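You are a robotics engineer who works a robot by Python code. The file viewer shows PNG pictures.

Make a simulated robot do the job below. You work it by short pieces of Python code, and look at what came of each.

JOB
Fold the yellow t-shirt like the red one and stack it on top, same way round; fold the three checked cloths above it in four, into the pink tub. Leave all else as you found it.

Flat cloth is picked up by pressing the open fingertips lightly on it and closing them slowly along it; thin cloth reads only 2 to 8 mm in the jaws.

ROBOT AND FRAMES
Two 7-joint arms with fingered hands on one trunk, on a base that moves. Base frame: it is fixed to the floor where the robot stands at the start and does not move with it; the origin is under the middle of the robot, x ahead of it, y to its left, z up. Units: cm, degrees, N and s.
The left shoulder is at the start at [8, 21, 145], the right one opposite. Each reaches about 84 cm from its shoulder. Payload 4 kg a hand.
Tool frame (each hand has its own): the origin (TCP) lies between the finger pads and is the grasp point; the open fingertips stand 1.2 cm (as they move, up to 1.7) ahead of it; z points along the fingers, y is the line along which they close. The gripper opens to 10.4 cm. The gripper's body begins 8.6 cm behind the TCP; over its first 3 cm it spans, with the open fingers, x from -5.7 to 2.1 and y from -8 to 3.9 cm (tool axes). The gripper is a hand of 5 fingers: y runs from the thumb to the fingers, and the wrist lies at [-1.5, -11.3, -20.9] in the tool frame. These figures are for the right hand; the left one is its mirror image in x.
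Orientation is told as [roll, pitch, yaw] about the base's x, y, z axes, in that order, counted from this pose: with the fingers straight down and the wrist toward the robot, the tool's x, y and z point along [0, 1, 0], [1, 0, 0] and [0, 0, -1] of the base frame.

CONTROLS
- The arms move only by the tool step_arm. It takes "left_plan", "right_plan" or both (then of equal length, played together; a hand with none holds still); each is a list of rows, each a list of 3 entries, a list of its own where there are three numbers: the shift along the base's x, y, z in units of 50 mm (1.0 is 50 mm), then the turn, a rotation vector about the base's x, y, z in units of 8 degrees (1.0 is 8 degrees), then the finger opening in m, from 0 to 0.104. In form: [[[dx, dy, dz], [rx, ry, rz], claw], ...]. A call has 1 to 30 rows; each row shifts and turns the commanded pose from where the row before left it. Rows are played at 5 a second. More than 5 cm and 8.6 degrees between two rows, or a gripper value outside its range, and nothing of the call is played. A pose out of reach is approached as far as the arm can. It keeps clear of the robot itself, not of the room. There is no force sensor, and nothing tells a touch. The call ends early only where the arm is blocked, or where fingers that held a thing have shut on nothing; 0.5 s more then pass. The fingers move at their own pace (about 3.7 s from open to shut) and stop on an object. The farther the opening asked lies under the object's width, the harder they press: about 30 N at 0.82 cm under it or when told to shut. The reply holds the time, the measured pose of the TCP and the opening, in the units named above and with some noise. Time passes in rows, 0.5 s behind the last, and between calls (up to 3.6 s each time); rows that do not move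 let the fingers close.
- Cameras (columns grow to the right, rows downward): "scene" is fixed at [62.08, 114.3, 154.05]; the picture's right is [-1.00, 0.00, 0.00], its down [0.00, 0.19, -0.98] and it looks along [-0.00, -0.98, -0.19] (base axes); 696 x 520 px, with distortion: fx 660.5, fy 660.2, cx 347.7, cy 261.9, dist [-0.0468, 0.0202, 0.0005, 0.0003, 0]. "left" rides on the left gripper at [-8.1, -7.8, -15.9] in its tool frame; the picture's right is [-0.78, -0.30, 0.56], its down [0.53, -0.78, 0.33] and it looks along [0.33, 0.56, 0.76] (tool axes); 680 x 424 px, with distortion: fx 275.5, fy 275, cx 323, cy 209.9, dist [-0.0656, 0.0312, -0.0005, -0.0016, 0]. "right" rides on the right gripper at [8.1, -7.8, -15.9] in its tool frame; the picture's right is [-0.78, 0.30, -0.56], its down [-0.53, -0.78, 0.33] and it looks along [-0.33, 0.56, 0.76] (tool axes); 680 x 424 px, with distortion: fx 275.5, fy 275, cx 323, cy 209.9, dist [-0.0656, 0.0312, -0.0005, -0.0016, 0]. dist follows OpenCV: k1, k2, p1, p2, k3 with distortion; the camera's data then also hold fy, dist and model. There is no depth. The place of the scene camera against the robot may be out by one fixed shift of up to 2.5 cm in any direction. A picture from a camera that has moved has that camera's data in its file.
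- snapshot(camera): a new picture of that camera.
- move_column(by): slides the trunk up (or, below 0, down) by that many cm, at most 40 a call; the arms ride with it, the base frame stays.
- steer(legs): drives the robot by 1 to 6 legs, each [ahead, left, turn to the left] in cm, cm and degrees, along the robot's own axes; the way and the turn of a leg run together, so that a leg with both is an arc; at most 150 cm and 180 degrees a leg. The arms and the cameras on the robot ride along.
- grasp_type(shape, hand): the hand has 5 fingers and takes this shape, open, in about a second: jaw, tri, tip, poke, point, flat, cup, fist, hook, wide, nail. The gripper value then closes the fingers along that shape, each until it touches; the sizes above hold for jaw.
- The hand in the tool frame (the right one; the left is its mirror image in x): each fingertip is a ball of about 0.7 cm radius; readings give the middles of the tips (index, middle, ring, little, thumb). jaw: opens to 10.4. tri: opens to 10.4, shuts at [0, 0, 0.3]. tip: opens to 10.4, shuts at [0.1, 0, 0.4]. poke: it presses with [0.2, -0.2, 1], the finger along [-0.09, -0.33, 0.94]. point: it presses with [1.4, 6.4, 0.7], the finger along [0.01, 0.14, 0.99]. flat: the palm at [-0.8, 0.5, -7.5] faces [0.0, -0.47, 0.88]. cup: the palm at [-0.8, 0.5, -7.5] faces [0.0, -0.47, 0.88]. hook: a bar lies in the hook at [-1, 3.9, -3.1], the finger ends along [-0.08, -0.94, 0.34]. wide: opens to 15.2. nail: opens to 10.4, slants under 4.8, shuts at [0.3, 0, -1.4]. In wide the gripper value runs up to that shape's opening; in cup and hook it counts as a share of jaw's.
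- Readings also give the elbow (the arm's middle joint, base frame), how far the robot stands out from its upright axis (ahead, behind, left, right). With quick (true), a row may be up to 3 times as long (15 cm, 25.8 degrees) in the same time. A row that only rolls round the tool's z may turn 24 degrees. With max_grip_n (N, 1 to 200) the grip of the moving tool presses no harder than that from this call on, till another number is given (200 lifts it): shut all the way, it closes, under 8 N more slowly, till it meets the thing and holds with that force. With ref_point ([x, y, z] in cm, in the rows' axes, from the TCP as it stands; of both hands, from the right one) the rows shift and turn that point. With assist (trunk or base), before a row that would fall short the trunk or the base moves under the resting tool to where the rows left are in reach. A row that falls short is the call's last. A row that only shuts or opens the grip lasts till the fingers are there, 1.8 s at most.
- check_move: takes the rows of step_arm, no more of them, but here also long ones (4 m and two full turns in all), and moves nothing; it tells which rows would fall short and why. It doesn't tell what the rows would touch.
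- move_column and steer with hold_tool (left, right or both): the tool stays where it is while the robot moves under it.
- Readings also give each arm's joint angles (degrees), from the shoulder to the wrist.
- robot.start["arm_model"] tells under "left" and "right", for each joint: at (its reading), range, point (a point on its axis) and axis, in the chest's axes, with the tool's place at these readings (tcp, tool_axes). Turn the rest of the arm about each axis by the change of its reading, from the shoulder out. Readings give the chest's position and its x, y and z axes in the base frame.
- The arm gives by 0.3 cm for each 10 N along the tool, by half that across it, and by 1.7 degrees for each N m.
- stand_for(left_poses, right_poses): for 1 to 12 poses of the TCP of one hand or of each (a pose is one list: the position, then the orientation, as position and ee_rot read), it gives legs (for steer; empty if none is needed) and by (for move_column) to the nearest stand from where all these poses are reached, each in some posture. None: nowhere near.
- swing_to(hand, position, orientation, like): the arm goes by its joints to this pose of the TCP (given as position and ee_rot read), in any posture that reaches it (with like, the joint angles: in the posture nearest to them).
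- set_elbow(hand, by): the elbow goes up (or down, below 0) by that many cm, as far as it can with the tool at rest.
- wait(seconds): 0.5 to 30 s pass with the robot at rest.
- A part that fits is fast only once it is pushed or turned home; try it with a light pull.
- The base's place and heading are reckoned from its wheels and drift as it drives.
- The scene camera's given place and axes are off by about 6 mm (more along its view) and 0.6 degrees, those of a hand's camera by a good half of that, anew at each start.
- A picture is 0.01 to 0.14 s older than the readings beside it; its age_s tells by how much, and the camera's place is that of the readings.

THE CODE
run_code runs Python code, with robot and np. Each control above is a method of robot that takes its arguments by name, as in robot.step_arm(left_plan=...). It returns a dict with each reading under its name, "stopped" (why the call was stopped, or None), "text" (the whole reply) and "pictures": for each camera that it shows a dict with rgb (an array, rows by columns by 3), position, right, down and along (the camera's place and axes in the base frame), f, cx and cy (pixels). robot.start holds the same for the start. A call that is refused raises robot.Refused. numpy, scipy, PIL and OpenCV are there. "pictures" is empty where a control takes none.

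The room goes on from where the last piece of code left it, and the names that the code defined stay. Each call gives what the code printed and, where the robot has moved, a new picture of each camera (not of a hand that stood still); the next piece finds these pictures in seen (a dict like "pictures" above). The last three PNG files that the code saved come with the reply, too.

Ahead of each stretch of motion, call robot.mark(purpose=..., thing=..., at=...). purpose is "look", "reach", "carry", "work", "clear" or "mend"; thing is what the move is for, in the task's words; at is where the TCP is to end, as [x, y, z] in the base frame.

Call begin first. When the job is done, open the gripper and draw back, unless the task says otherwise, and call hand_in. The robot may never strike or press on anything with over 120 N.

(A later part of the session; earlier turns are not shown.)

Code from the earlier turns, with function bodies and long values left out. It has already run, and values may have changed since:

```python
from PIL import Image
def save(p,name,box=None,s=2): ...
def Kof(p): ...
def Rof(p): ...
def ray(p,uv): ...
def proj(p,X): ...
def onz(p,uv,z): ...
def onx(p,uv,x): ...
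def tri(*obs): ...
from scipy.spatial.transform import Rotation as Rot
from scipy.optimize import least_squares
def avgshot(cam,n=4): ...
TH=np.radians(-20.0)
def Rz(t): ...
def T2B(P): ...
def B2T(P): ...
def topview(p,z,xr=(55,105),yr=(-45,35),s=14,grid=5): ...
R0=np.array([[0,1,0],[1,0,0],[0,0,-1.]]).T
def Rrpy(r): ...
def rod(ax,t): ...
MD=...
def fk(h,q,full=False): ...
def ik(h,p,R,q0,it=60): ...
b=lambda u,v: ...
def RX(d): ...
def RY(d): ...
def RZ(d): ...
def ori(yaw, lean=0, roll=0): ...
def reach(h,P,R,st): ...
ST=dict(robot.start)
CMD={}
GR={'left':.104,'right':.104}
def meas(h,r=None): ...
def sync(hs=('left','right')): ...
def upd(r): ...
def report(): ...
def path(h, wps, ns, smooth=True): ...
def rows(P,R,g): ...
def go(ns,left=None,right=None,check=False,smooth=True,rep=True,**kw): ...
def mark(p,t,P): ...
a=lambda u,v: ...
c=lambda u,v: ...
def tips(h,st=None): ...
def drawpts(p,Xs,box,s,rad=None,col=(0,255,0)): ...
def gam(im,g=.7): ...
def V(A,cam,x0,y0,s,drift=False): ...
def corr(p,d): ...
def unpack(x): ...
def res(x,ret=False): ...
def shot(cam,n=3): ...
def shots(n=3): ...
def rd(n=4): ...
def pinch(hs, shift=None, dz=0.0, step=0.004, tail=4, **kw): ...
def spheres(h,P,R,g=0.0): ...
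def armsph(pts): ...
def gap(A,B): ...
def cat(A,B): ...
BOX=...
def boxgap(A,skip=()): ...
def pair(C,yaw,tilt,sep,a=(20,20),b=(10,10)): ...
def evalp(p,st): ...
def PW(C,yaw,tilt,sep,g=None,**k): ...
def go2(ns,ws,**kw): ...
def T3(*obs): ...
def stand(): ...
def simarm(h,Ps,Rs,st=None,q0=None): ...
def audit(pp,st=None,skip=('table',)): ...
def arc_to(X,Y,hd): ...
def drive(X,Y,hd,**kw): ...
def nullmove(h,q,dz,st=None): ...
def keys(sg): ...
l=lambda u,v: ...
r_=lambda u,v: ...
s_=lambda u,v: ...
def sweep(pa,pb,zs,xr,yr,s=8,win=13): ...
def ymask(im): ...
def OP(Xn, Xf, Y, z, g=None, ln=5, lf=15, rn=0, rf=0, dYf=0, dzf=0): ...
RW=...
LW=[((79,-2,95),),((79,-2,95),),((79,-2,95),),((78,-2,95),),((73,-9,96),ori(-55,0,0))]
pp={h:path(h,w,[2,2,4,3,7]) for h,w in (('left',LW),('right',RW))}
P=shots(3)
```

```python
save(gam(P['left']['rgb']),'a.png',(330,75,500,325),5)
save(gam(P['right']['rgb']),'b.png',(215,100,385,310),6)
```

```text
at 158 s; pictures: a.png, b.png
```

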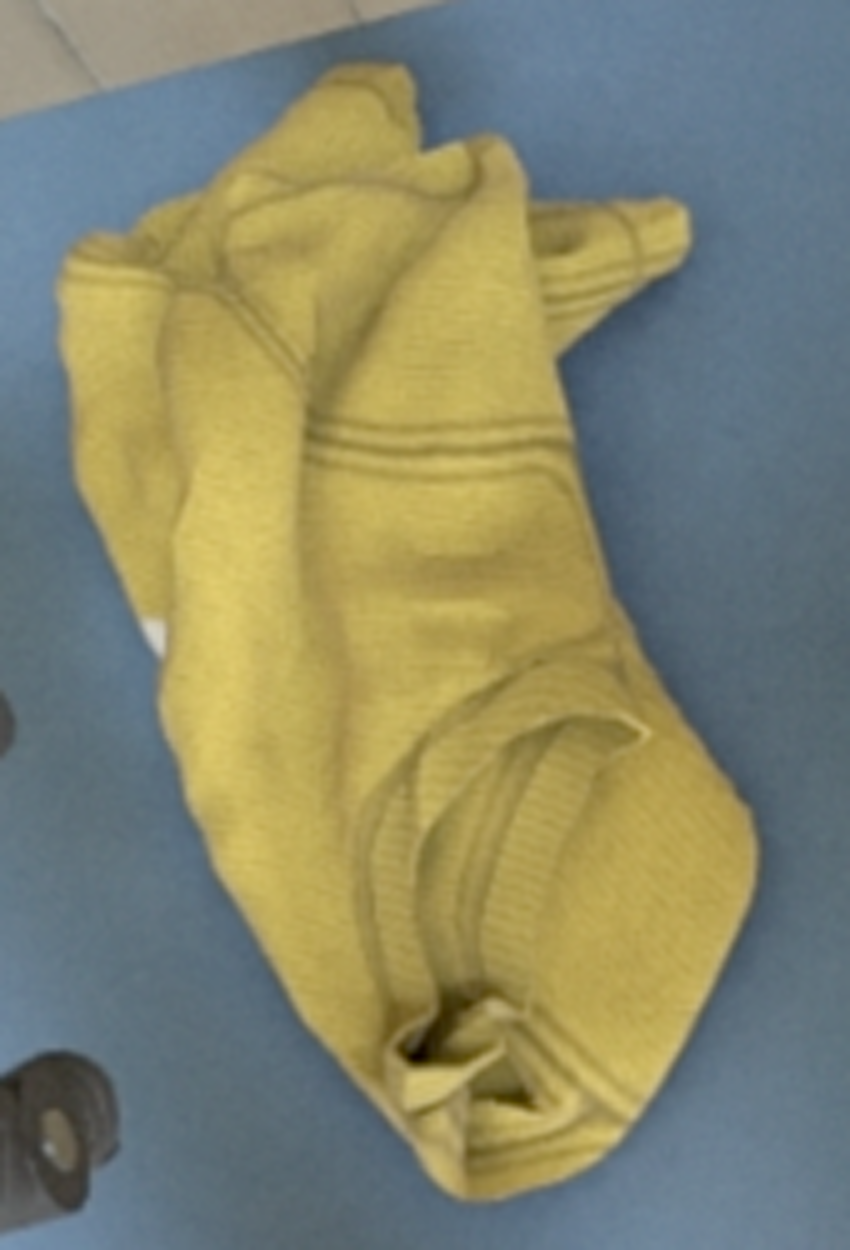

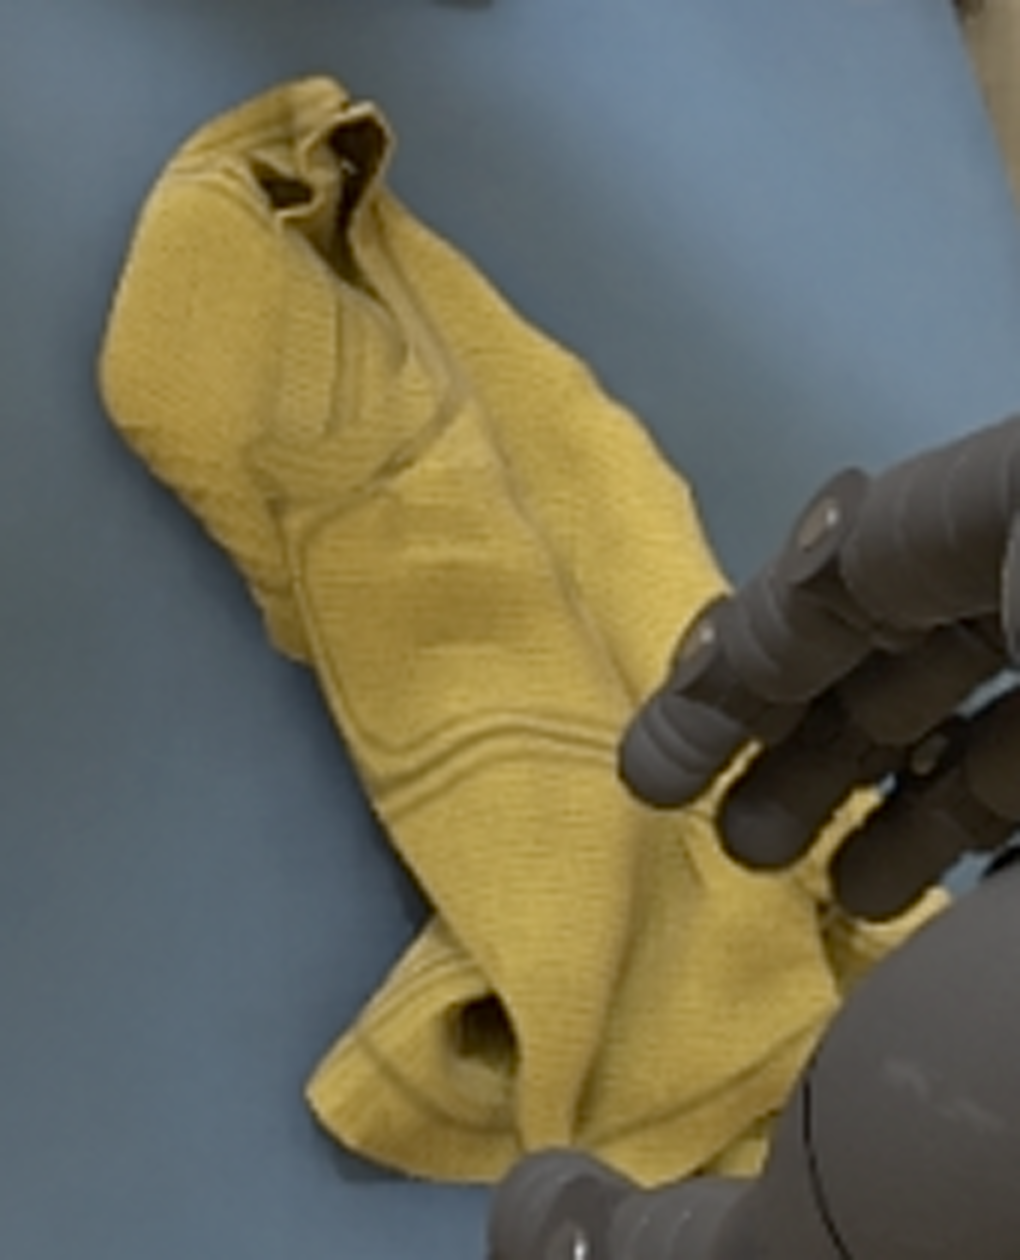

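```python
l=lambda u,v:(P['left'],(330+(u+.5)/5-.5,75+(v+.5)/5-.5));r_=lambda u,v:(P['right'],(215+(u+.5)/6-.5,100+(v+.5)/6-.5))
for n,o in dict(Larm=[l(573,445),r_(377,803)],Ltip=[l(648,738),r_(248,462)],Lneckbase=[l(620,622),r_(288,515)],Rarm=[l(635,1120),r_(163,180)],Rtip=[l(405,1108),r_(368,105)],Rsleeve=[l(757,850),r_(100,375)],hemcorner=[l(688,235),r_(305,1093)],Rtop=[l(495,1005),r_(277,215)],Lmid=[l(430,447),r_(530,728)]).items(): print(n,T3(*o))
z,c=sweep(P['left'],P['right'],np.arange(79.5,87,.25),(62,80),(-30,-3),s=10,win=15)
print(np.round(z[10::15,10::15],1))
```

```text
Larm (array([ 68.9, -23.2,  81.6]), [0.07, 0.07])
Ltip (array([ 66.8, -16. ,  82.3]), [0.05, 0.05])
Lneckbase (array([ 67. , -18. ,  83.8]), [0.19, 0.19])
Rarm (array([66.6, -8.4, 80.8]), [0.06, 0.06])
Rtip (array([70.3, -7.7, 83.9]), [0.03, 0.03])
Rsleeve (array([ 64.5, -14. ,  81.5]), [0.21, 0.21])
hemcorner (array([ 66.6, -28.7,  81.3]), [0.18, 0.18])
Rtop (array([ 68.8, -10. ,  82.4]), [0.42, 0.42])
Lmid (array([ 71.6, -22.4,  83.7]), [0.08, 0.08])
[[81.8 86.5 85.5 85.2 85.  85.8 85.8 82.2 82.2 82.  82.2 80.  83.2 81.2
  84.  79.5 83.8 81.5]
 [79.5 79.5 79.5 80.8 86.5 86.8 82.  82.5 82.5 82.5 79.8 84.8 85.2 82.8
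  79.5 79.5 84.5 84.2]
 [80.8 81.  81.8 84.  81.2 81.5 82.  82.5 82.5 83.  81.8 86.8 86.2 86.8
  79.8 81.5 84.8 84.5]
 [81.  82.8 84.8 81.2 81.2 81.5 81.8 81.5 81.8 84.5 84.8 82.8 82.8 82.8
  81.8 83.2 84.5 84.5]
 [82.  83.5 86.5 81.  81.2 81.2 86.8 81.8 85.  85.5 83.  83.  83.2 83.5
  83.5 85.  84.2 83. ]
 [82.8 85.  86.8 84.  81.5 81.5 81.8 83.8 83.5 83.5 83.5 82.8 83.5 86.8
  86.  85.  84.  83.5]
 [84.5 83.  79.8 84.5 83.8 81.5 80.5 83.8 83.8 83.5 83.5 82.8 83.2 81.8
  81.8 83.  83.2 83. ]
 [81.5 82.  81.8 81.5 81.5 82.5 79.5 80.2 81.2 83.8 81.2 81.2 81.2 81.5
  81.8 81.8 83.  82. ]
 [80.5 81.5 81.5 82.  82.  83.5 83.2 82.  81.  81.  80.8 81.2 81.2 80.
  81.8 81.5 81.5 81.5]
 [80.8 84.8 81.5 82.2 83.2 79.5 79.8 80.8 81.  81.  80.2 80.  80.  79.5
  84.  82.2 81.2 81.2]
 [79.8 79.5 80.  80.2 79.8 85.5 80.  80.5 80.8 80.  80.2 80.2 81.5 80.8
  80.  81.2 79.5 81. ]
 [80.  80.  80.2 81.8 82.8 82.2 80.  79.5 79.5 80.2 80.2 82.2 81.5 80.8
  81.5 81.  82.8 81.8]]
at 158 s; pictures: none, as the robot has not moved
```

```python
def chest(st=None):
    bx,by,zc,hd=st or stand();Rb=RZ(hd);return np.array([bx,by,zc])+Rb@[.3,-.2,0],Rb
def fkT(h,q):
    o,Rb=chest();p,R,pts,_=fk(h,q,True);return Rb@p+o,Rb@R,pts@Rb.T+o
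def boxd(A,zmin=87):
    ds=[np.linalg.norm(np.maximum(0,np.maximum(np.array(lo)-A[0],A[0]-np.array(hi))),axis=1)-A[1] for k,(lo,hi) in BOX.items() if k!='table']
    return np.minimum(np.min(ds,0),A[0][:,2]-A[1]-zmin+3)
def planq(h,q0,q1,other,N=14,clear=4):
    q0=np.array(q0,float);q1=np.array(q1,float);lo,hi=MD[h]['rng'].T
    Q0=np.linspace(q0,q1,N+1)
    def f(x):
        Q=np.vstack([q0,x.reshape(-1,7),q1]);F=[fkT(h,q) for q in Q];out=[np.diff(Q,axis=0).ravel()*.12]
        out.append(np.diff([a[0] for a in F],axis=0).ravel()*.5)
        out.append(np.concatenate([np.degrees(Rot.from_matrix(F[i+1][1]@F[i][1].T).as_rotvec()) for i in range(N)])*.15)
        for a in F[1:-1]:
            A=cat(spheres(h,a[0],a[1],4),armsph(a[2]));out.append(3*np.maximum(0,clear-boxd(A)));out.append([3*max(0,3-gap(A,other))])
        return np.concatenate(out)
    s=least_squares(f,np.clip(Q0[1:-1],lo+4,hi-4).ravel(),bounds=(np.tile(lo+3,N-1),np.tile(hi-3,N-1)),max_nfev=30,x_scale=10)
    return np.vstack([q0,s.x.reshape(-1,7),q1])
PL=(np.array([68.5,-8.3,89]),ori(-25,10,-8))
sc,q1,_=reach('left',*PL,stand());print(sc,q1.round())
oth=cat(spheres('right',*CMD['right'],4),armsph(fkT('right',ST['right_joint angles'])[2]))
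Q=planq('left',ST['left_joint angles'],q1,oth)
for q in Q: a=fkT('left',q);print(q.round(),a[0].round(),a[2][3].round())
```

```text
21.46894705820523 [  57.   47. -125.  126.   -5.  -66.   66.]
[  24.   30.  -52.  115. -144.   94.  173.] [73. -9. 96.] [53. 17. 96.]
[  34.   32.  -61.  113. -134.   85.  169.] [73. -9. 96.] [53. 20. 97.]
[  42.   36.  -70.  110. -125.   75.  165.] [ 74. -10.  95.] [52. 23. 98.]
[  50.   40.  -79.  107. -115.   64.  160.] [ 74. -10.  94.] [ 52.  26. 100.]
[  56.   44.  -88.  105. -105.   53.  154.] [ 75. -10.  93.] [ 51.  29. 102.]
[ 60.  49. -97. 104. -95.  41. 147.] [ 75. -10.  93.] [ 51.  31. 104.]
[  62.   53. -106.  103.  -84.   30.  139.] [ 74. -10.  92.] [ 50.  33. 106.]
[  64.   57. -114.  104.  -73.   18.  130.] [ 74. -10.  91.] [ 51.  34. 107.]
[  64.   60. -121.  106.  -62.    7.  121.] [ 74. -10.  91.] [ 51.  35. 109.]
[  64.   61. -127.  109.  -51.   -5.  111.] [ 73. -10.  90.] [ 51.  35. 110.]
[  62.   61. -131.  112.  -40.  -17.  102.] [ 72. -10.  90.] [ 52.  35. 110.]
[  61.   60. -132.  116.  -30.  -29.   92.] [ 72. -10.  89.] [ 52.  34. 109.]
[  60.   56. -132.  120.  -21.  -41.   83.] [ 71. -10.  89.] [ 53.  33. 108.]
[  58.   52. -129.  123.  -12.  -54.   74.] [70. -9. 89.] [ 53.  32. 106.]
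[  57.   47. -125.  126.   -5.  -66.   66.] [68. -8. 89.] [ 52.  30. 103.]
at 158 s; pictures: none, as the robot has not moved
```

```python
q0=np.array(ST['left_joint angles'])
for t in np.linspace(0,1,9):
    q=q0*(1-t)+q1*t;a=fkT('left',q);A=cat(spheres('left',a[0],a[1],4),armsph(a[2]));print(q.round(),a[0].round(),boxgap(A),round(gap(A,oth),1))
F=[fkT('left',q) for q in Q]
S=simarm('left',[a[0] for a in F],[a[1] for a in F]);print([s[0].round().tolist() for s in S[::2]])
print([round(float(np.degrees(Rot.from_matrix(a[1]@F[0][1].T).magnitude()))) for a in F])
```

```text
[  24.   30.  -52.  115. -144.   94.  173.] [73. -9. 96.] (np.float64(9.8), 'white') 12.4
[  28.   32.  -61.  117. -126.   74.  160.] [ 70. -17. 101.] (np.float64(11.4), 'green') 4.5
[  32.   34.  -70.  118. -109.   54.  146.] [ 66. -23. 107.] (np.float64(12.5), 'table') 4.5
[ 36.  36. -79. 119. -92.  34. 133.] [ 63. -25. 113.] (np.float64(13.2), 'table') 7.4
[ 40.  38. -88. 120. -74.  14. 120.] [ 64. -25. 117.] (np.float64(14.0), 'table') 10.5
[ 44.  40. -97. 122. -57.  -6. 106.] [ 68. -24. 117.] (np.float64(10.9), 'green') 10.8
[  48.   42. -106.  123.  -40.  -26.   93.] [ 73. -21. 111.] (np.float64(6.7), 'green') 9.8
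[  52.   45. -116.  124.  -22.  -46.   79.] [ 73. -16. 100.] (np.float64(11.5), 'green') 10.3
[  57.   47. -125.  126.   -5.  -66.   66.] [68. -8. 89.] (np.float64(11.1), 'table') 13.6
[[21.0, 28.0, -49.0, 115.0, -145.0, 95.0, 171.0], [25.0, 22.0, -43.0, 110.0, -134.0, 87.0, 155.0], [29.0, 16.0, -41.0, 105.0, -124.0, 81.0, 140.0], [34.0, 7.0, -38.0, 103.0, -118.0, 76.0, 128.0], [37.0, -5.0, -36.0, 106.0, -118.0, 71.0, 121.0], [37.0, -18.0, -35.0, 112.0, -128.0, 62.0, 121.0], [39.0, -30.0, -41.0, 120.0, -152.0, 54.0, 132.0], [57.0, -49.0, -55.0, 127.0, -164.0, 59.0, 130.0]]
[0, 6, 12, 18, 23, 27, 31, 33, 35, 35, 35, 34, 33, 33, 33]
at 158 s; pictures: none, as the robot has not moved
```

```python
def dev(qa,qb,h='left'):
    F=[fkT(h,qa*(1-t)+qb*t) for t in np.linspace(0,1,9)]
    return [a[0].round().tolist() for a in F[::2]],min(boxgap(cat(spheres(h,a[0],a[1],4),armsph(a[2]))) for a in F)
print(dev(q0,Q[7]),dev(Q[7],q1))
def rpy(RT): return Rot.from_matrix(Rz(TH)@RT@R0.T).as_euler('xyz',degrees=True)
def swing(h,Pp,R,like):
    r=upd(robot.swing_to(hand=h,position=[float(x) for x in T2B(Pp)],orientation=[float(x) for x in rpy(R)],like=[float(x) for x in like]));CMD[h]=(np.array(Pp,float),R);report();return r
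mark('mend','yellow t-shirt, right shoulder',PL[0])
a=fkT('left',Q[7]);r=swing('left',a[0],a[1],Q[7])
assert abs(np.array(ST['left_joint angles'])-Q[7]).max()<25
r=swing('left',*PL,q1)
P=shots(2)
```

```text
([[73.0, -9.0, 96.0], [72.0, -14.0, 97.0], [71.0, -16.0, 97.0], [71.0, -15.0, 95.0], [74.0, -10.0, 91.0]], (np.float64(9.8), 'white')) ([[74.0, -10.0, 91.0], [76.0, -14.0, 97.0], [77.0, -13.0, 98.0], [75.0, -11.0, 94.0], [68.0, -8.0, 89.0]], (np.float64(11.1), 'table'))
t 160.4 stopped None base [ 32.9 -10.7] 0.1 chest z 123.12
left [74.12 -9.99 91.26] err [ 0.   -0.01 -0.02] [-0.  -0.1  0.3] w 4.34 elbow [ 51.  35. 109.] q [  63.   59. -116.  105.  -70.   15.  128.]
right [ 64.99 -28.93  94.95] err [-0.01  0.07 -0.05] [ 0.1 -0.3 -0.1] w 4.45 elbow [ 36. -55. 105.] q [ 97.  51. -97. 131.  70. -75. -24.]
t 163.4 stopped None base [ 32.9 -10.7] 0.0 chest z 123.07
left [68.55 -8.3  89.06] err [ 0.05 -0.    0.06] [-0.   0.1  0. ] w 4.34 elbow [ 52.  30. 103.] q [  58.   46. -125.  126.   -6.  -66.   65.]
right [ 64.99 -28.96  94.95] err [-0.01  0.04 -0.05] [ 0.1 -0.3 -0.1] w 4.45 elbow [ 36. -55. 105.] q [ 96.  51. -97. 131.  70. -76. -23.]
at 163 s; pictures: scene, left
```

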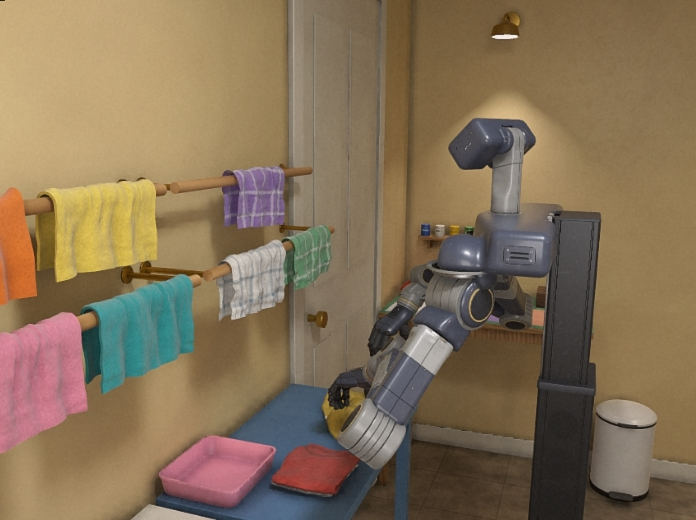

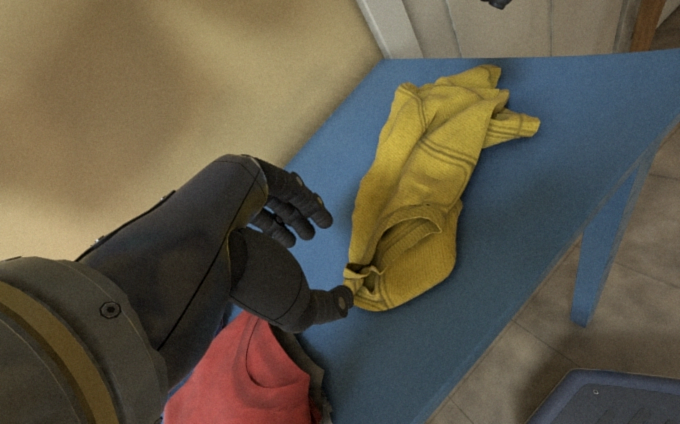

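```python
def hand(yaw,tilt=0,roll=0):
    # yaw about Z; tilt>0 lowers the wrist on its own side; roll>0 leans the wrist to the hand's right
    return RZ(yaw)@RY(-tilt)@RX(roll)@R0
LW=[((67.7,-8.6,85.5),hand(-12,0,-8),.034),((67.7,-8.6,81.3),hand(-12,0,-8),.034)]
RW=[((68.8,-22.3,86),hand(20,30,3),.04),((69.8,-22,82.45),hand(20,30,3),.04)]
pp={h:path(h,w,[7,4]) for h,w in (('left',LW),('right',RW))};S=audit(pp)
mark('mend','yellow t-shirt, both shoulders',(69.8,-22,82.4))
go([7,4],left=LW,right=RW)
P=shots(2)
Image.fromarray(np.hstack([drawpts(P['left'],[],(230,100,560,400),2.5),drawpts(P['right'],[],(120,100,450,400),2.5)])).save('a.png')
```

```text
left ik err 0.00 margin 21 box (np.float64(13.8), 'tub') arm-table (np.float64(15.5), 'table') q [  55.   39. -124.  113.   -0.  -68.   72.]
right ik err 8.50 margin 0 box (np.float64(17.9), 'green') arm-table (np.float64(15.3), 'table') q [  90.   54. -147.  113.  -64.  -38.  107.]
arms gap 6.0
t 165.1 stopped None base [ 32.9 -10.7] 0.0 chest z 123.1
left [67.75 -8.61 86.21] err [ 0.05 -0.01  4.91] [ 0.3 -1.8 -1.7] w 3.59 elbow [ 51.  27. 100.] q [  54.   38. -118.  121.    2.  -75.   67.]
right [ 68.16 -22.9   87.81] err [-1.64 -0.9   5.36] [-5.   5.1  8. ] w 4.11 elbow [ 33. -56. 107.] q [ 107.   54. -147.  126.  -12.  -24.   46.]
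at 165 s; pictures: scene, right, left, a.png
```

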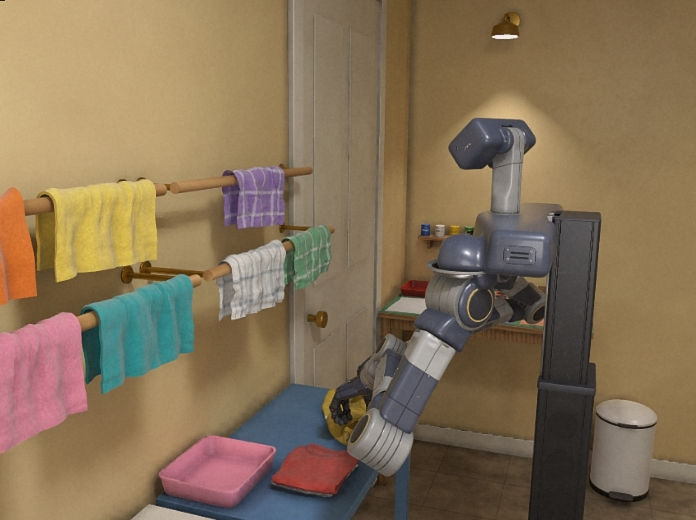

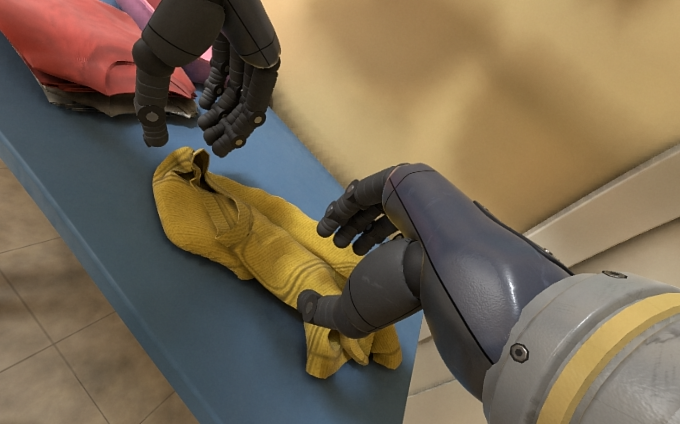

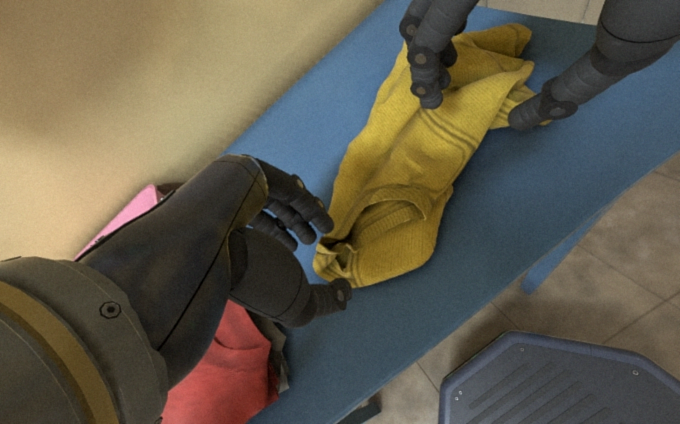

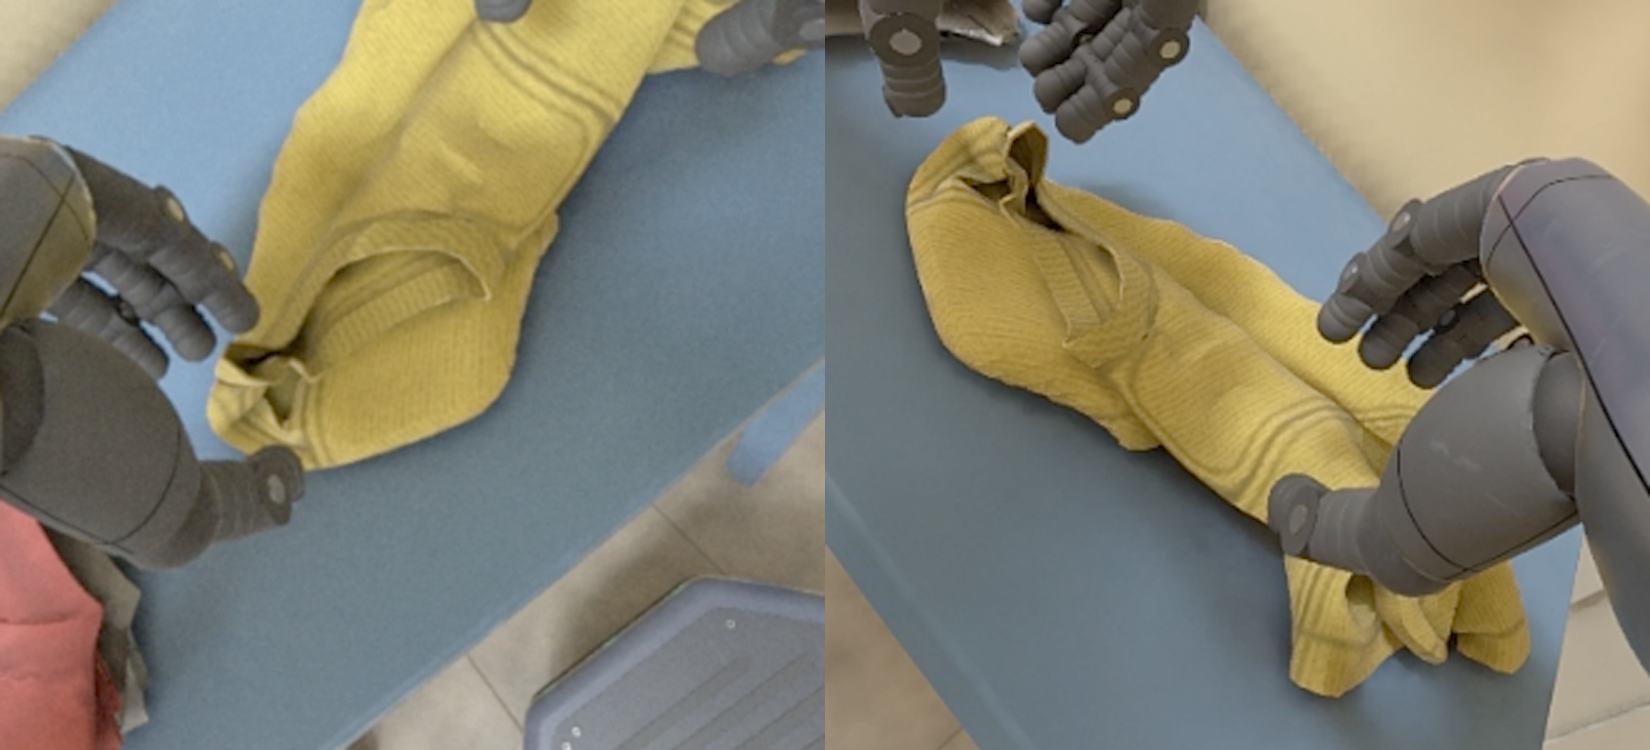

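```python
sync()
_go=go
def go(ns,left=None,right=None,check=False,gate=True,minbox=0.7,skip=('table',),**kw):
    if check: return _go(ns,left=left,right=right,check=True,**kw)
    pp={h:path(h,w,ns,kw.get('smooth',True)) for h,w in (('left',left),('right',right)) if w}
    if gate:
        t=robot.check_move(**{h+'_plan':rows(*pp[h]) for h in pp})['text']
        if not t.startswith('every row is in reach'): print(t[:900]);audit(pp);raise RuntimeError('short')
        S={h:simarm(h,pp[h][0],pp[h][1]) for h in pp}
        b=min(boxgap(s[3],skip) for h in S for s in S[h])
        if b[0]<minbox: audit(pp,skip=skip);raise RuntimeError('near '+str(b))
    r=_go(ns,left=left,right=right,**kw)
    bad=[h for h in pp if np.linalg.norm(meas(h)[0]-CMD[h][0])>1.3]
    if bad: print(r['text'][:600]);sync(bad);raise RuntimeError('off')
    return r
r=upd(robot.steer(legs=[[-7,0,0]],hold_tool='both'));sync();report()
for h in GR: GR[h]=ST[h+'_width']/100
pp={h:path(h,w,[3,4]) for h,w in (('left',LW),('right',RW))};S=audit(pp)
```

```text
t 167.3 stopped None base [ 26.2 -10.2] 0.1 chest z 123.1
left [67.84 -8.54 86.17] err [0. 0. 0.] [0. 0. 0.] w 3.59 elbow [ 47.  26. 100.] q [  46.   40. -102.  111.   12.  -70.   58.]
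right [ 68.21 -22.91  87.77] err [0. 0. 0.] [0. 0. 0.] w 4.11 elbow [ 34. -56. 106.] q [  88.   53. -129.  118.    0.  -26.   46.]
left ik err 0.00 margin 37 box (np.float64(13.8), 'tub') arm-table (np.float64(17.5), 'table') q [  48.   34. -105.  103.    7.  -64.   57.]
right ik err 0.00 margin 6 box (np.float64(24.3), 'green') arm-table (np.float64(15.1), 'table') q [  92.   43. -139.  105.  -45.  -22.   84.]
arms gap 6.0
at 167 s; pictures: scene
```

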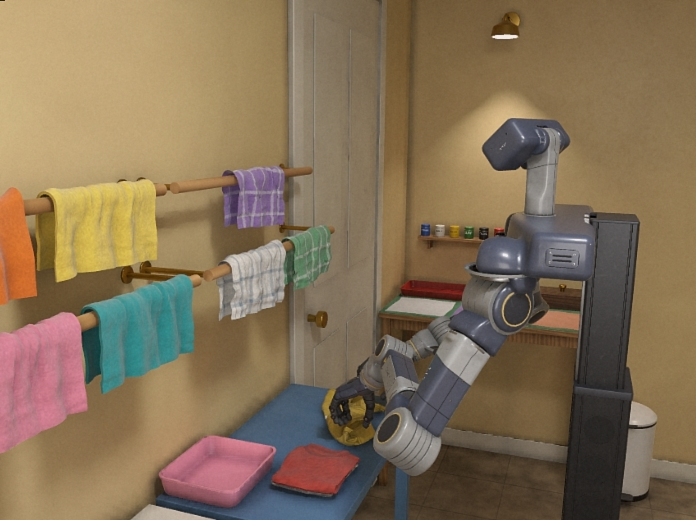

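```python
LW=[((67.7,-8.6,84.5),hand(-12,0,-8),.034),((67.7,-8.6,81.3),hand(-12,0,-8),.034)]
RW=[((69,-22.3,85),hand(22,22,3),.04),((69.7,-22,82.1),hand(22,22,3),.04)]
mark('mend','yellow t-shirt, both shoulders',(69.7,-22,82.1))
go([3,3],left=LW,right=RW)
P=shots(2)
a1=np.hstack([drawpts(P['left'],[],(230,100,560,360),2.2),drawpts(P['right'],[],(120,100,450,360),2.2)])
r=pinch(('left','right'))
P=shots(2)
Image.fromarray(np.vstack([a1,np.hstack([drawpts(P['left'],[],(230,100,560,360),2.2),drawpts(P['right'],[],(120,100,450,360),2.2)])])).save('a.png')
```

```text
t 168.9 stopped None base [ 26.2 -10.2] 0.1 chest z 123.13
left [67.68 -8.61 81.66] err [-0.02 -0.01  0.36] [ 0.1 -0.6 -0.3] w 3.46 elbow [45. 25. 99.] q [  48.   37. -107.  104.    8.  -64.   60.]
right [ 69.59 -21.9   82.26] err [-0.11  0.1   0.16] [-0.  -0.2  0.1] w 4.03 elbow [ 32. -52. 101.] q [  91.   40. -132.  107.   -8.  -26.   47.]
t 172.4 stopped None base [ 26.2 -10.2] 0.1 chest z 123.1
left [67.7  -8.61 81.5 ] err [-0.   -0.01  0.2 ] [ 0.1 -0.3 -0.3] w 0.52 elbow [45. 25. 99.] q [  48.   37. -107.  104.    8.  -64.   60.]
right [ 69.66 -21.94  82.12] err [-0.04  0.06  0.02] [-0.1 -0.2  0. ] w 0.42 elbow [ 32. -52. 101.] q [  91.   40. -132.  107.   -8.  -26.   47.]
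{'left': [[-0.73, 1.22, 0.4], [1.13, 0.66, 0.25], [2.68, 0.57, 0.03], [4.28, 0.84, -1.17], [-0.23, -0.03, -0.12]], 'right': [[0.8, 0.76, 0.3], [-1.14, 1.07, 0.4], [-2.81, 0.58, -0.06], [-4.3, 0.71, -1.26], [-0.26, 0.18, -0.15]]}
at 173 s; pictures: scene, right, left, a.png
```

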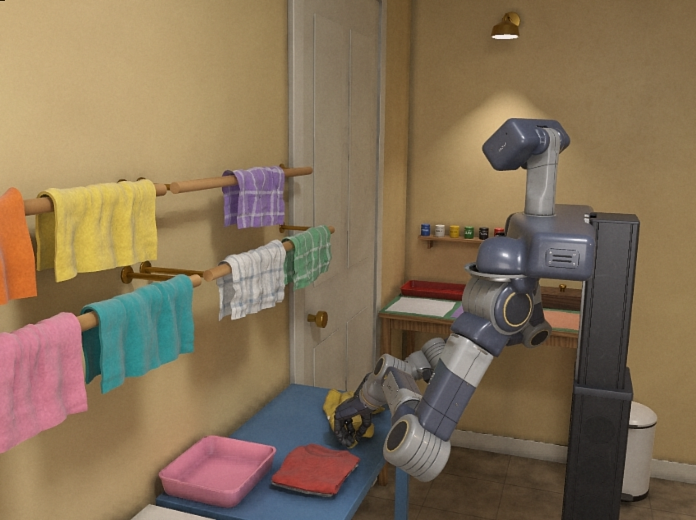

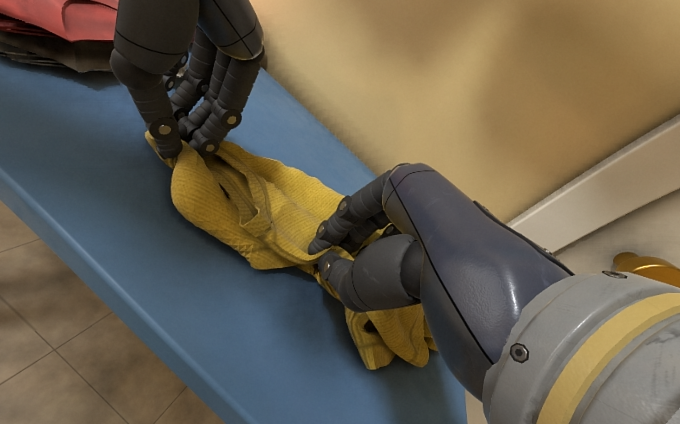

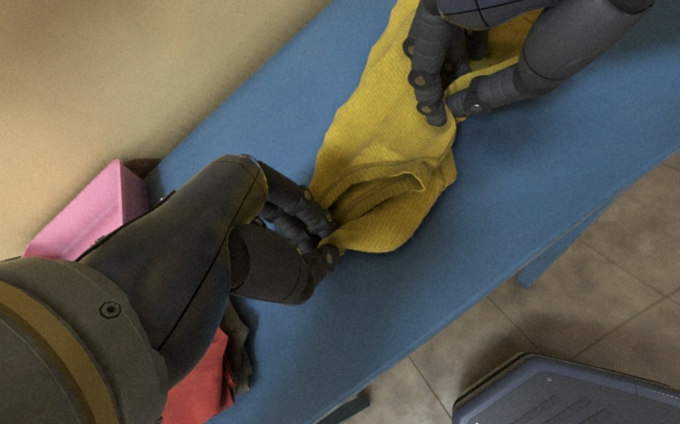

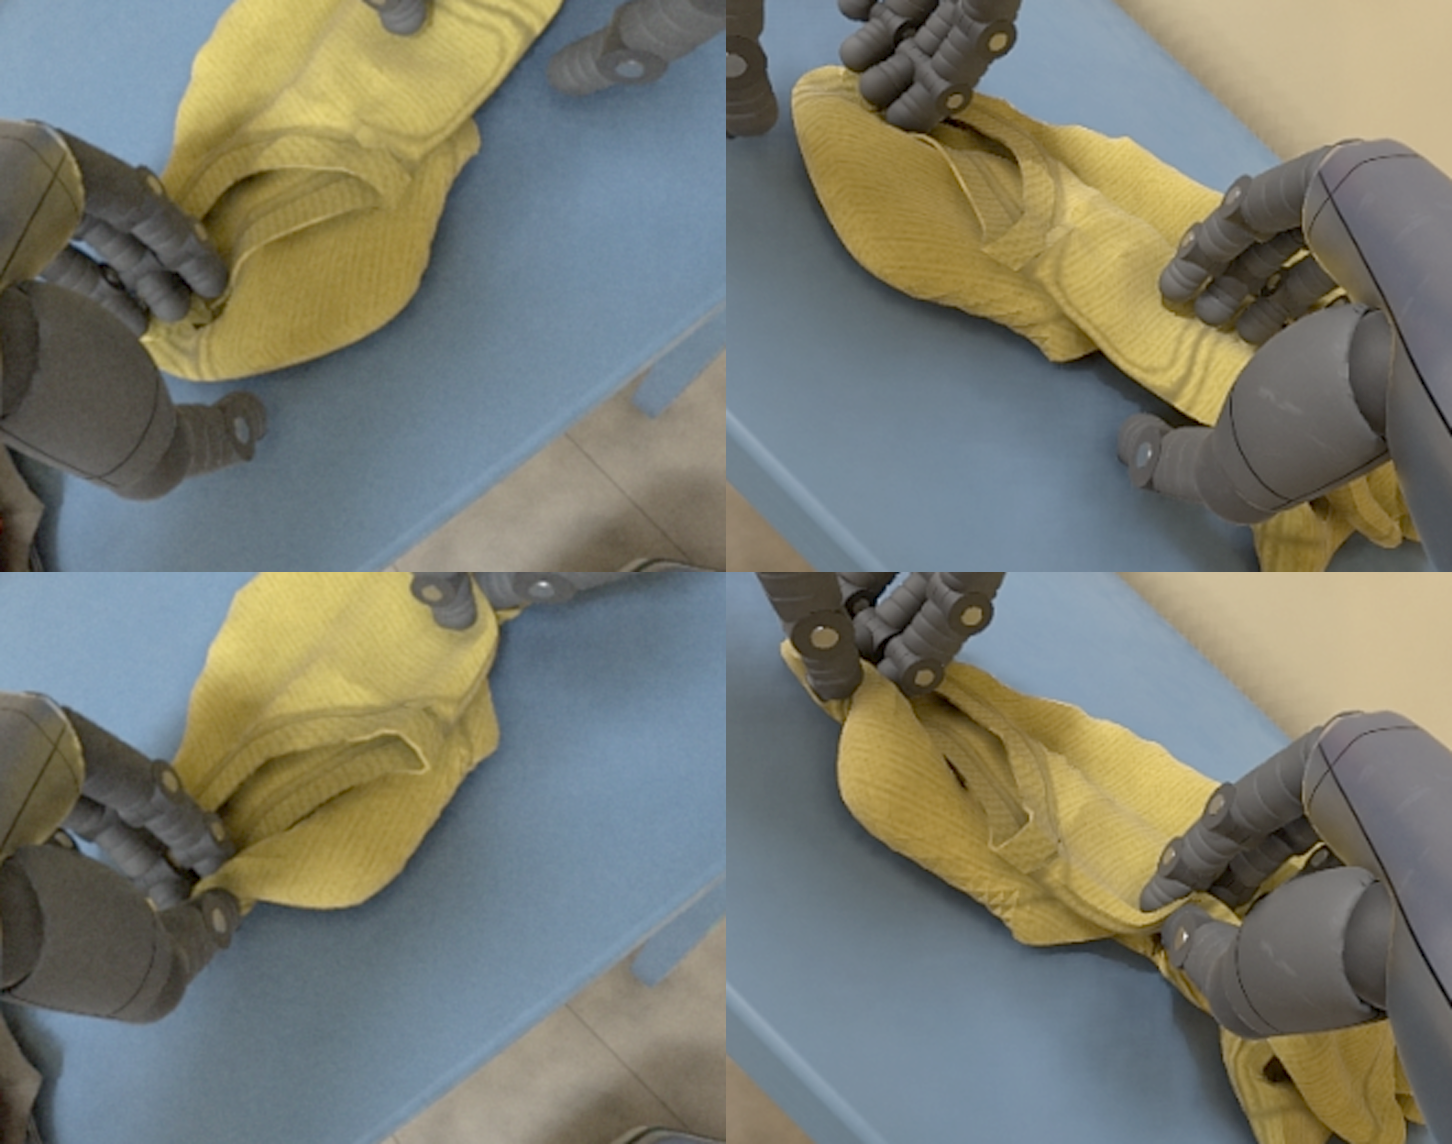

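```python
LW=[((68,-9,86),hand(-12,0,-8)),((69,-12,100),hand(-12,5,-8)),((68,-13.5,117.5),hand(-12,15,-8))]
RW=[((69.7,-22.6,86.5),hand(20,18,3)),((69,-26.3,100),hand(15,10,6)),((68,-28,117.5),hand(12,15,8))]
mark('mend','yellow t-shirt, lift by the shoulders',(68,-28,117.5))
go([3,6,7],left=LW,right=RW)
P=shots(2)
save(gam(P['scene']['rgb']),'a.png',(280,240,440,440),5)
```

```text
t 177.3 stopped None base [ 26.2 -10.2] 0.1 chest z 123.12
left [ 67.92 -13.52 117.52] err [-0.08 -0.02  0.02] [-0.1  0.2 -0.1] w 0.08 elbow [ 63.  18. 120.] q [  12.   86.  -58.  119.   47. -107.   74.]
right [ 67.99 -28.01 117.52] err [-0.01 -0.01  0.02] [ 0.1 -0.1  0.3] w 0.23 elbow [ 42. -61. 122.] q [ 72.  89. -55. 129.  80. -75.  48.]
at 179 s; pictures: scene, right, left, a.png
```

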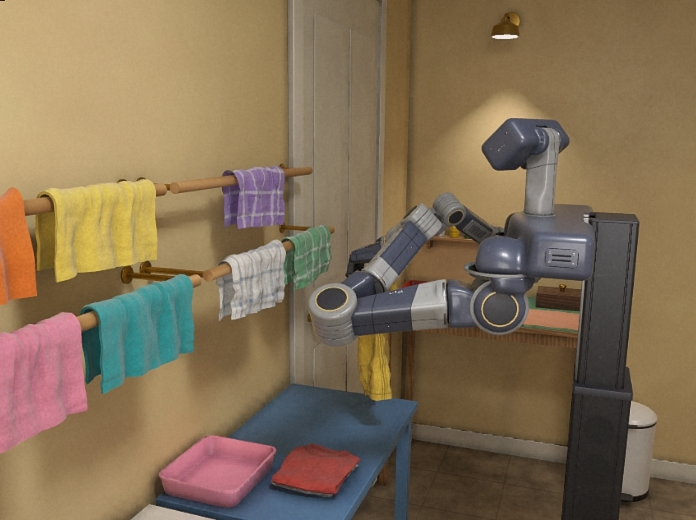

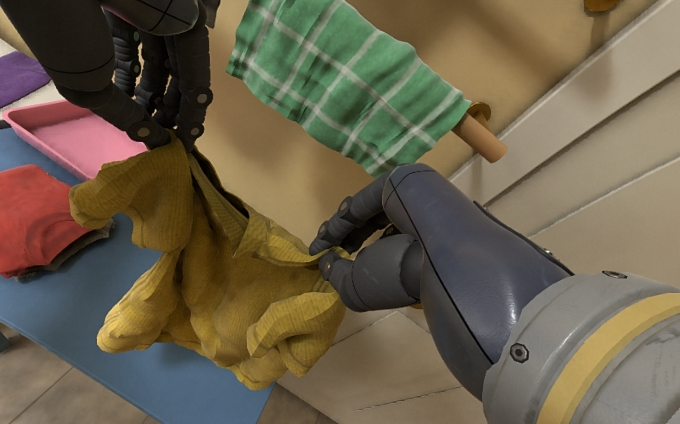

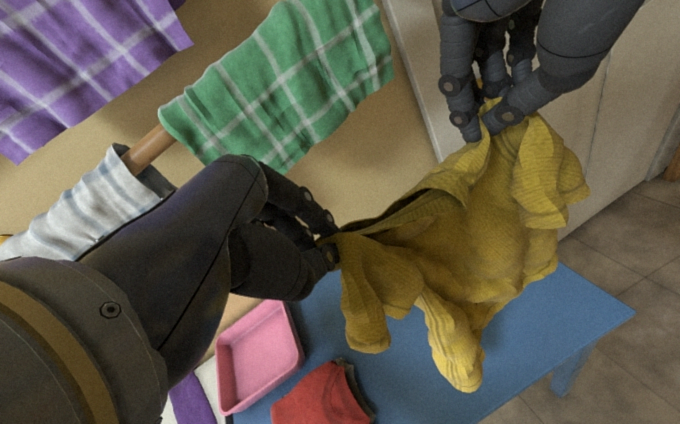

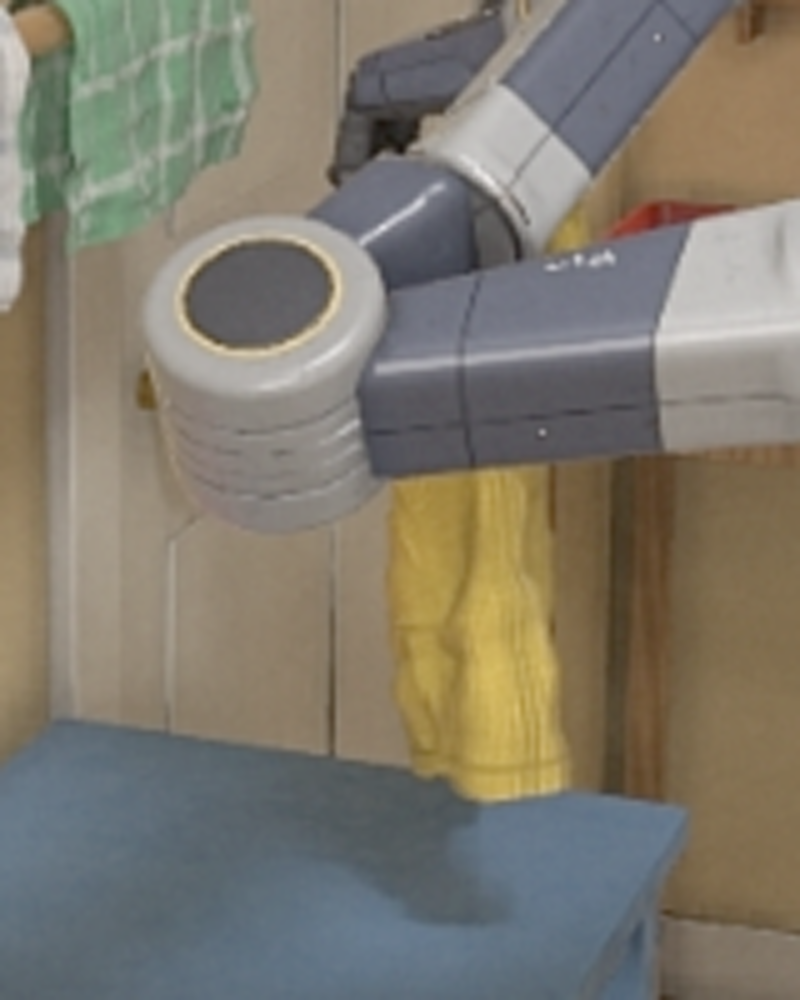

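```python
print(T3((P['left'],(470,392)),(P['right'],(103,350))),T3((P['left'],(470,392)),(P['scene'],(383,400))))
def two(X,z,tl,sep=15.3,Yc=-20.7,g=0.,yaw=12,rl=8): return {'left':((X,Yc+sep/2,z),hand(-yaw,tl,-rl),g),'right':((X,Yc-sep/2,z),hand(yaw,tl,rl),g)}
ws=[two(64.5,113.5,15),two(66,110.5,15),two(77,98.5,12),two(88,87,8),two(92.5,82.5,5)]
pp=go2([3,2,7,7,4],ws,check=True);S=audit(pp)
```

```text
(array([ 61.9, -15. ,  85.5]), [0.1, 0.1]) (array([ 62.4, -15. ,  89.5]), [1.04, 1.04])
left_plan rows 23 max step 2.5 cm 0.8 deg
right_plan rows 23 max step 2.5 cm 0.8 deg
every row is in reach
left fingertips at the last pose, as now bent (base frame): [[82.9, -45.4, 82.2], [83.4, -43.3, 82.2], [84.0, -41.8, 82.2], [85.0, -40.5, 83.2], [82.2, -44.2, 82.6]]
right fingertips at the last pose, as now bent (base frame): [[78.2, -57.7, 82.3], [78.2, -59.5, 82.0], [77.2, -61.0, 82.1], [77.1, -62.7, 83.1], [77.4, -58.6, 82.7]]
left ik err 0.00 margin 12 box (np.float64(1.9), 'wall') arm-table (np.float64(9.6), 'white') q [  5.  66. -93.  46.  46. -34.  52.]
right ik err 0.00 margin 8 box (np.float64(1.9), 'wall') arm-table (np.float64(12.2), 'green') q [ 36.  58. -82.  56.  60. -36.  11.]
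arms gap 2.4
at 179 s; pictures: scene
```

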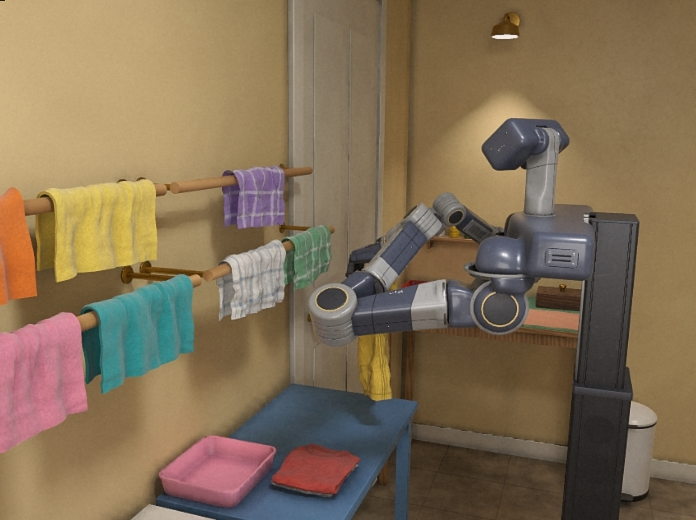

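```python
ws=[two(64.5,112.5,15),two(66.3,110,15),two(77,98.5,12),two(88,87,8),two(92.3,82.6,5)]
mark('mend','yellow t-shirt, lay face down',(92.3,-28,82.6))
go2([3,2,7,7,4],ws)
P=shots(2)
save(gam(P['scene']['rgb']),'a.png',(240,360,420,480),6)
```

```text
t 184.5 stopped None base [ 26.2 -10.2] 0.1 chest z 123.16
left [ 92.21 -13.04  82.56] err [-0.09  0.01 -0.04] [-0.1  0.  -0.2] w 0.08 elbow [ 61.  16. 111.] q [  7.  66. -94.  49.  45. -35.  54.]
right [ 92.35 -28.32  82.55] err [ 0.05  0.03 -0.05] [ 0.1 -0.1  0.2] w 0.21 elbow [ 54. -49. 109.] q [ 36.  61. -89.  57.  62. -33.  15.]
at 185 s; pictures: scene, right, left, a.png
```

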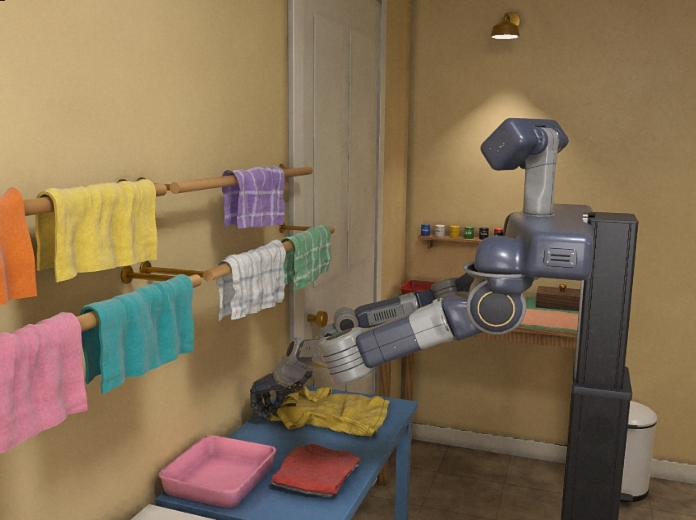

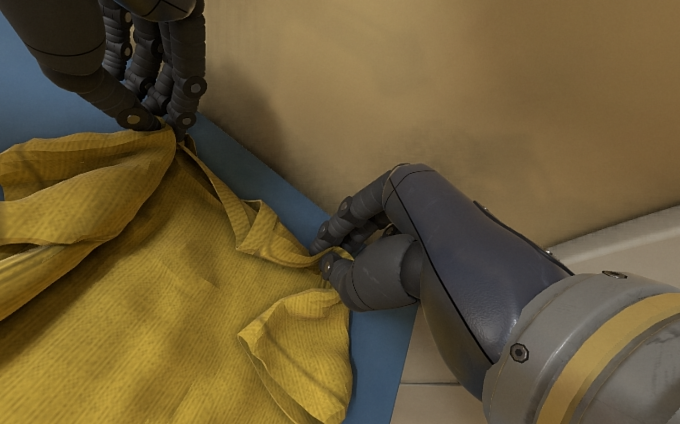

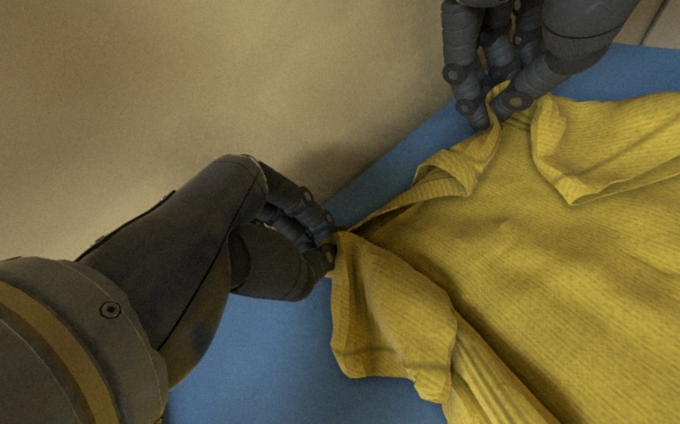

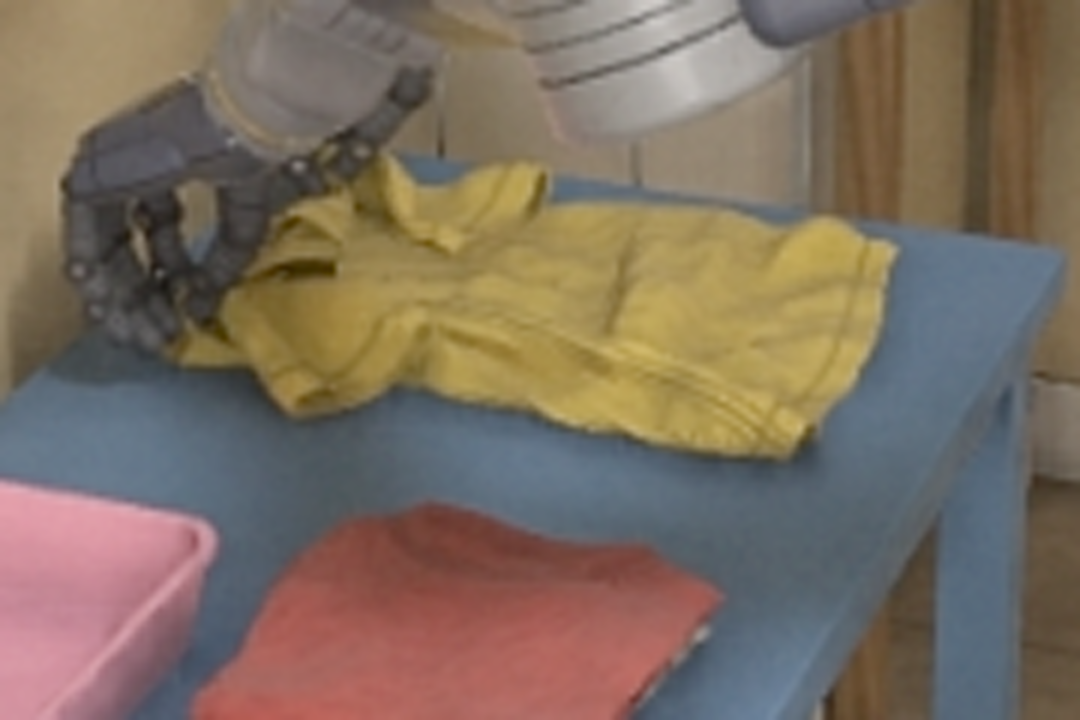

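```python
ws=[two(92.5,82.2,5,15.8,g=.014),two(93.3,82.6,5,15.8,g=.03),two(92.6,87,5,16,g=.036),{'left':((73,-8,96),hand(-50,0,0),.04),'right':((78,-31,96),hand(50,0,0),.04)}]
mark('mend','yellow t-shirt, let go',(78,-31,96))
go2([2,4,3,8],ws)
P=shots(3);P9=P
Image.fromarray(np.hstack([topview(P[k],81,xr=(57,100),yr=(-41,-3),s=18) for k in ('left','right')])).save('b.png')
```

```text
t 189.0 stopped None base [ 26.2 -10.2] 0.1 chest z 123.17
left [72.81 -8.01 96.14] err [-0.19 -0.01  0.14] [-0.4 -0.  -0.2] w 3.98 elbow [ 56.  30. 120.] q [ 38.  83. -98. 104.  68. -49.  22.]
right [ 77.91 -30.94  96.04] err [-0.09  0.06  0.04] [ 0.3  0.  -0.2] w 4.03 elbow [ 47. -58. 115.] q [ 60.  74. -87.  92.  88. -58. -23.]
at 189 s; pictures: scene, right, left, b.png
```

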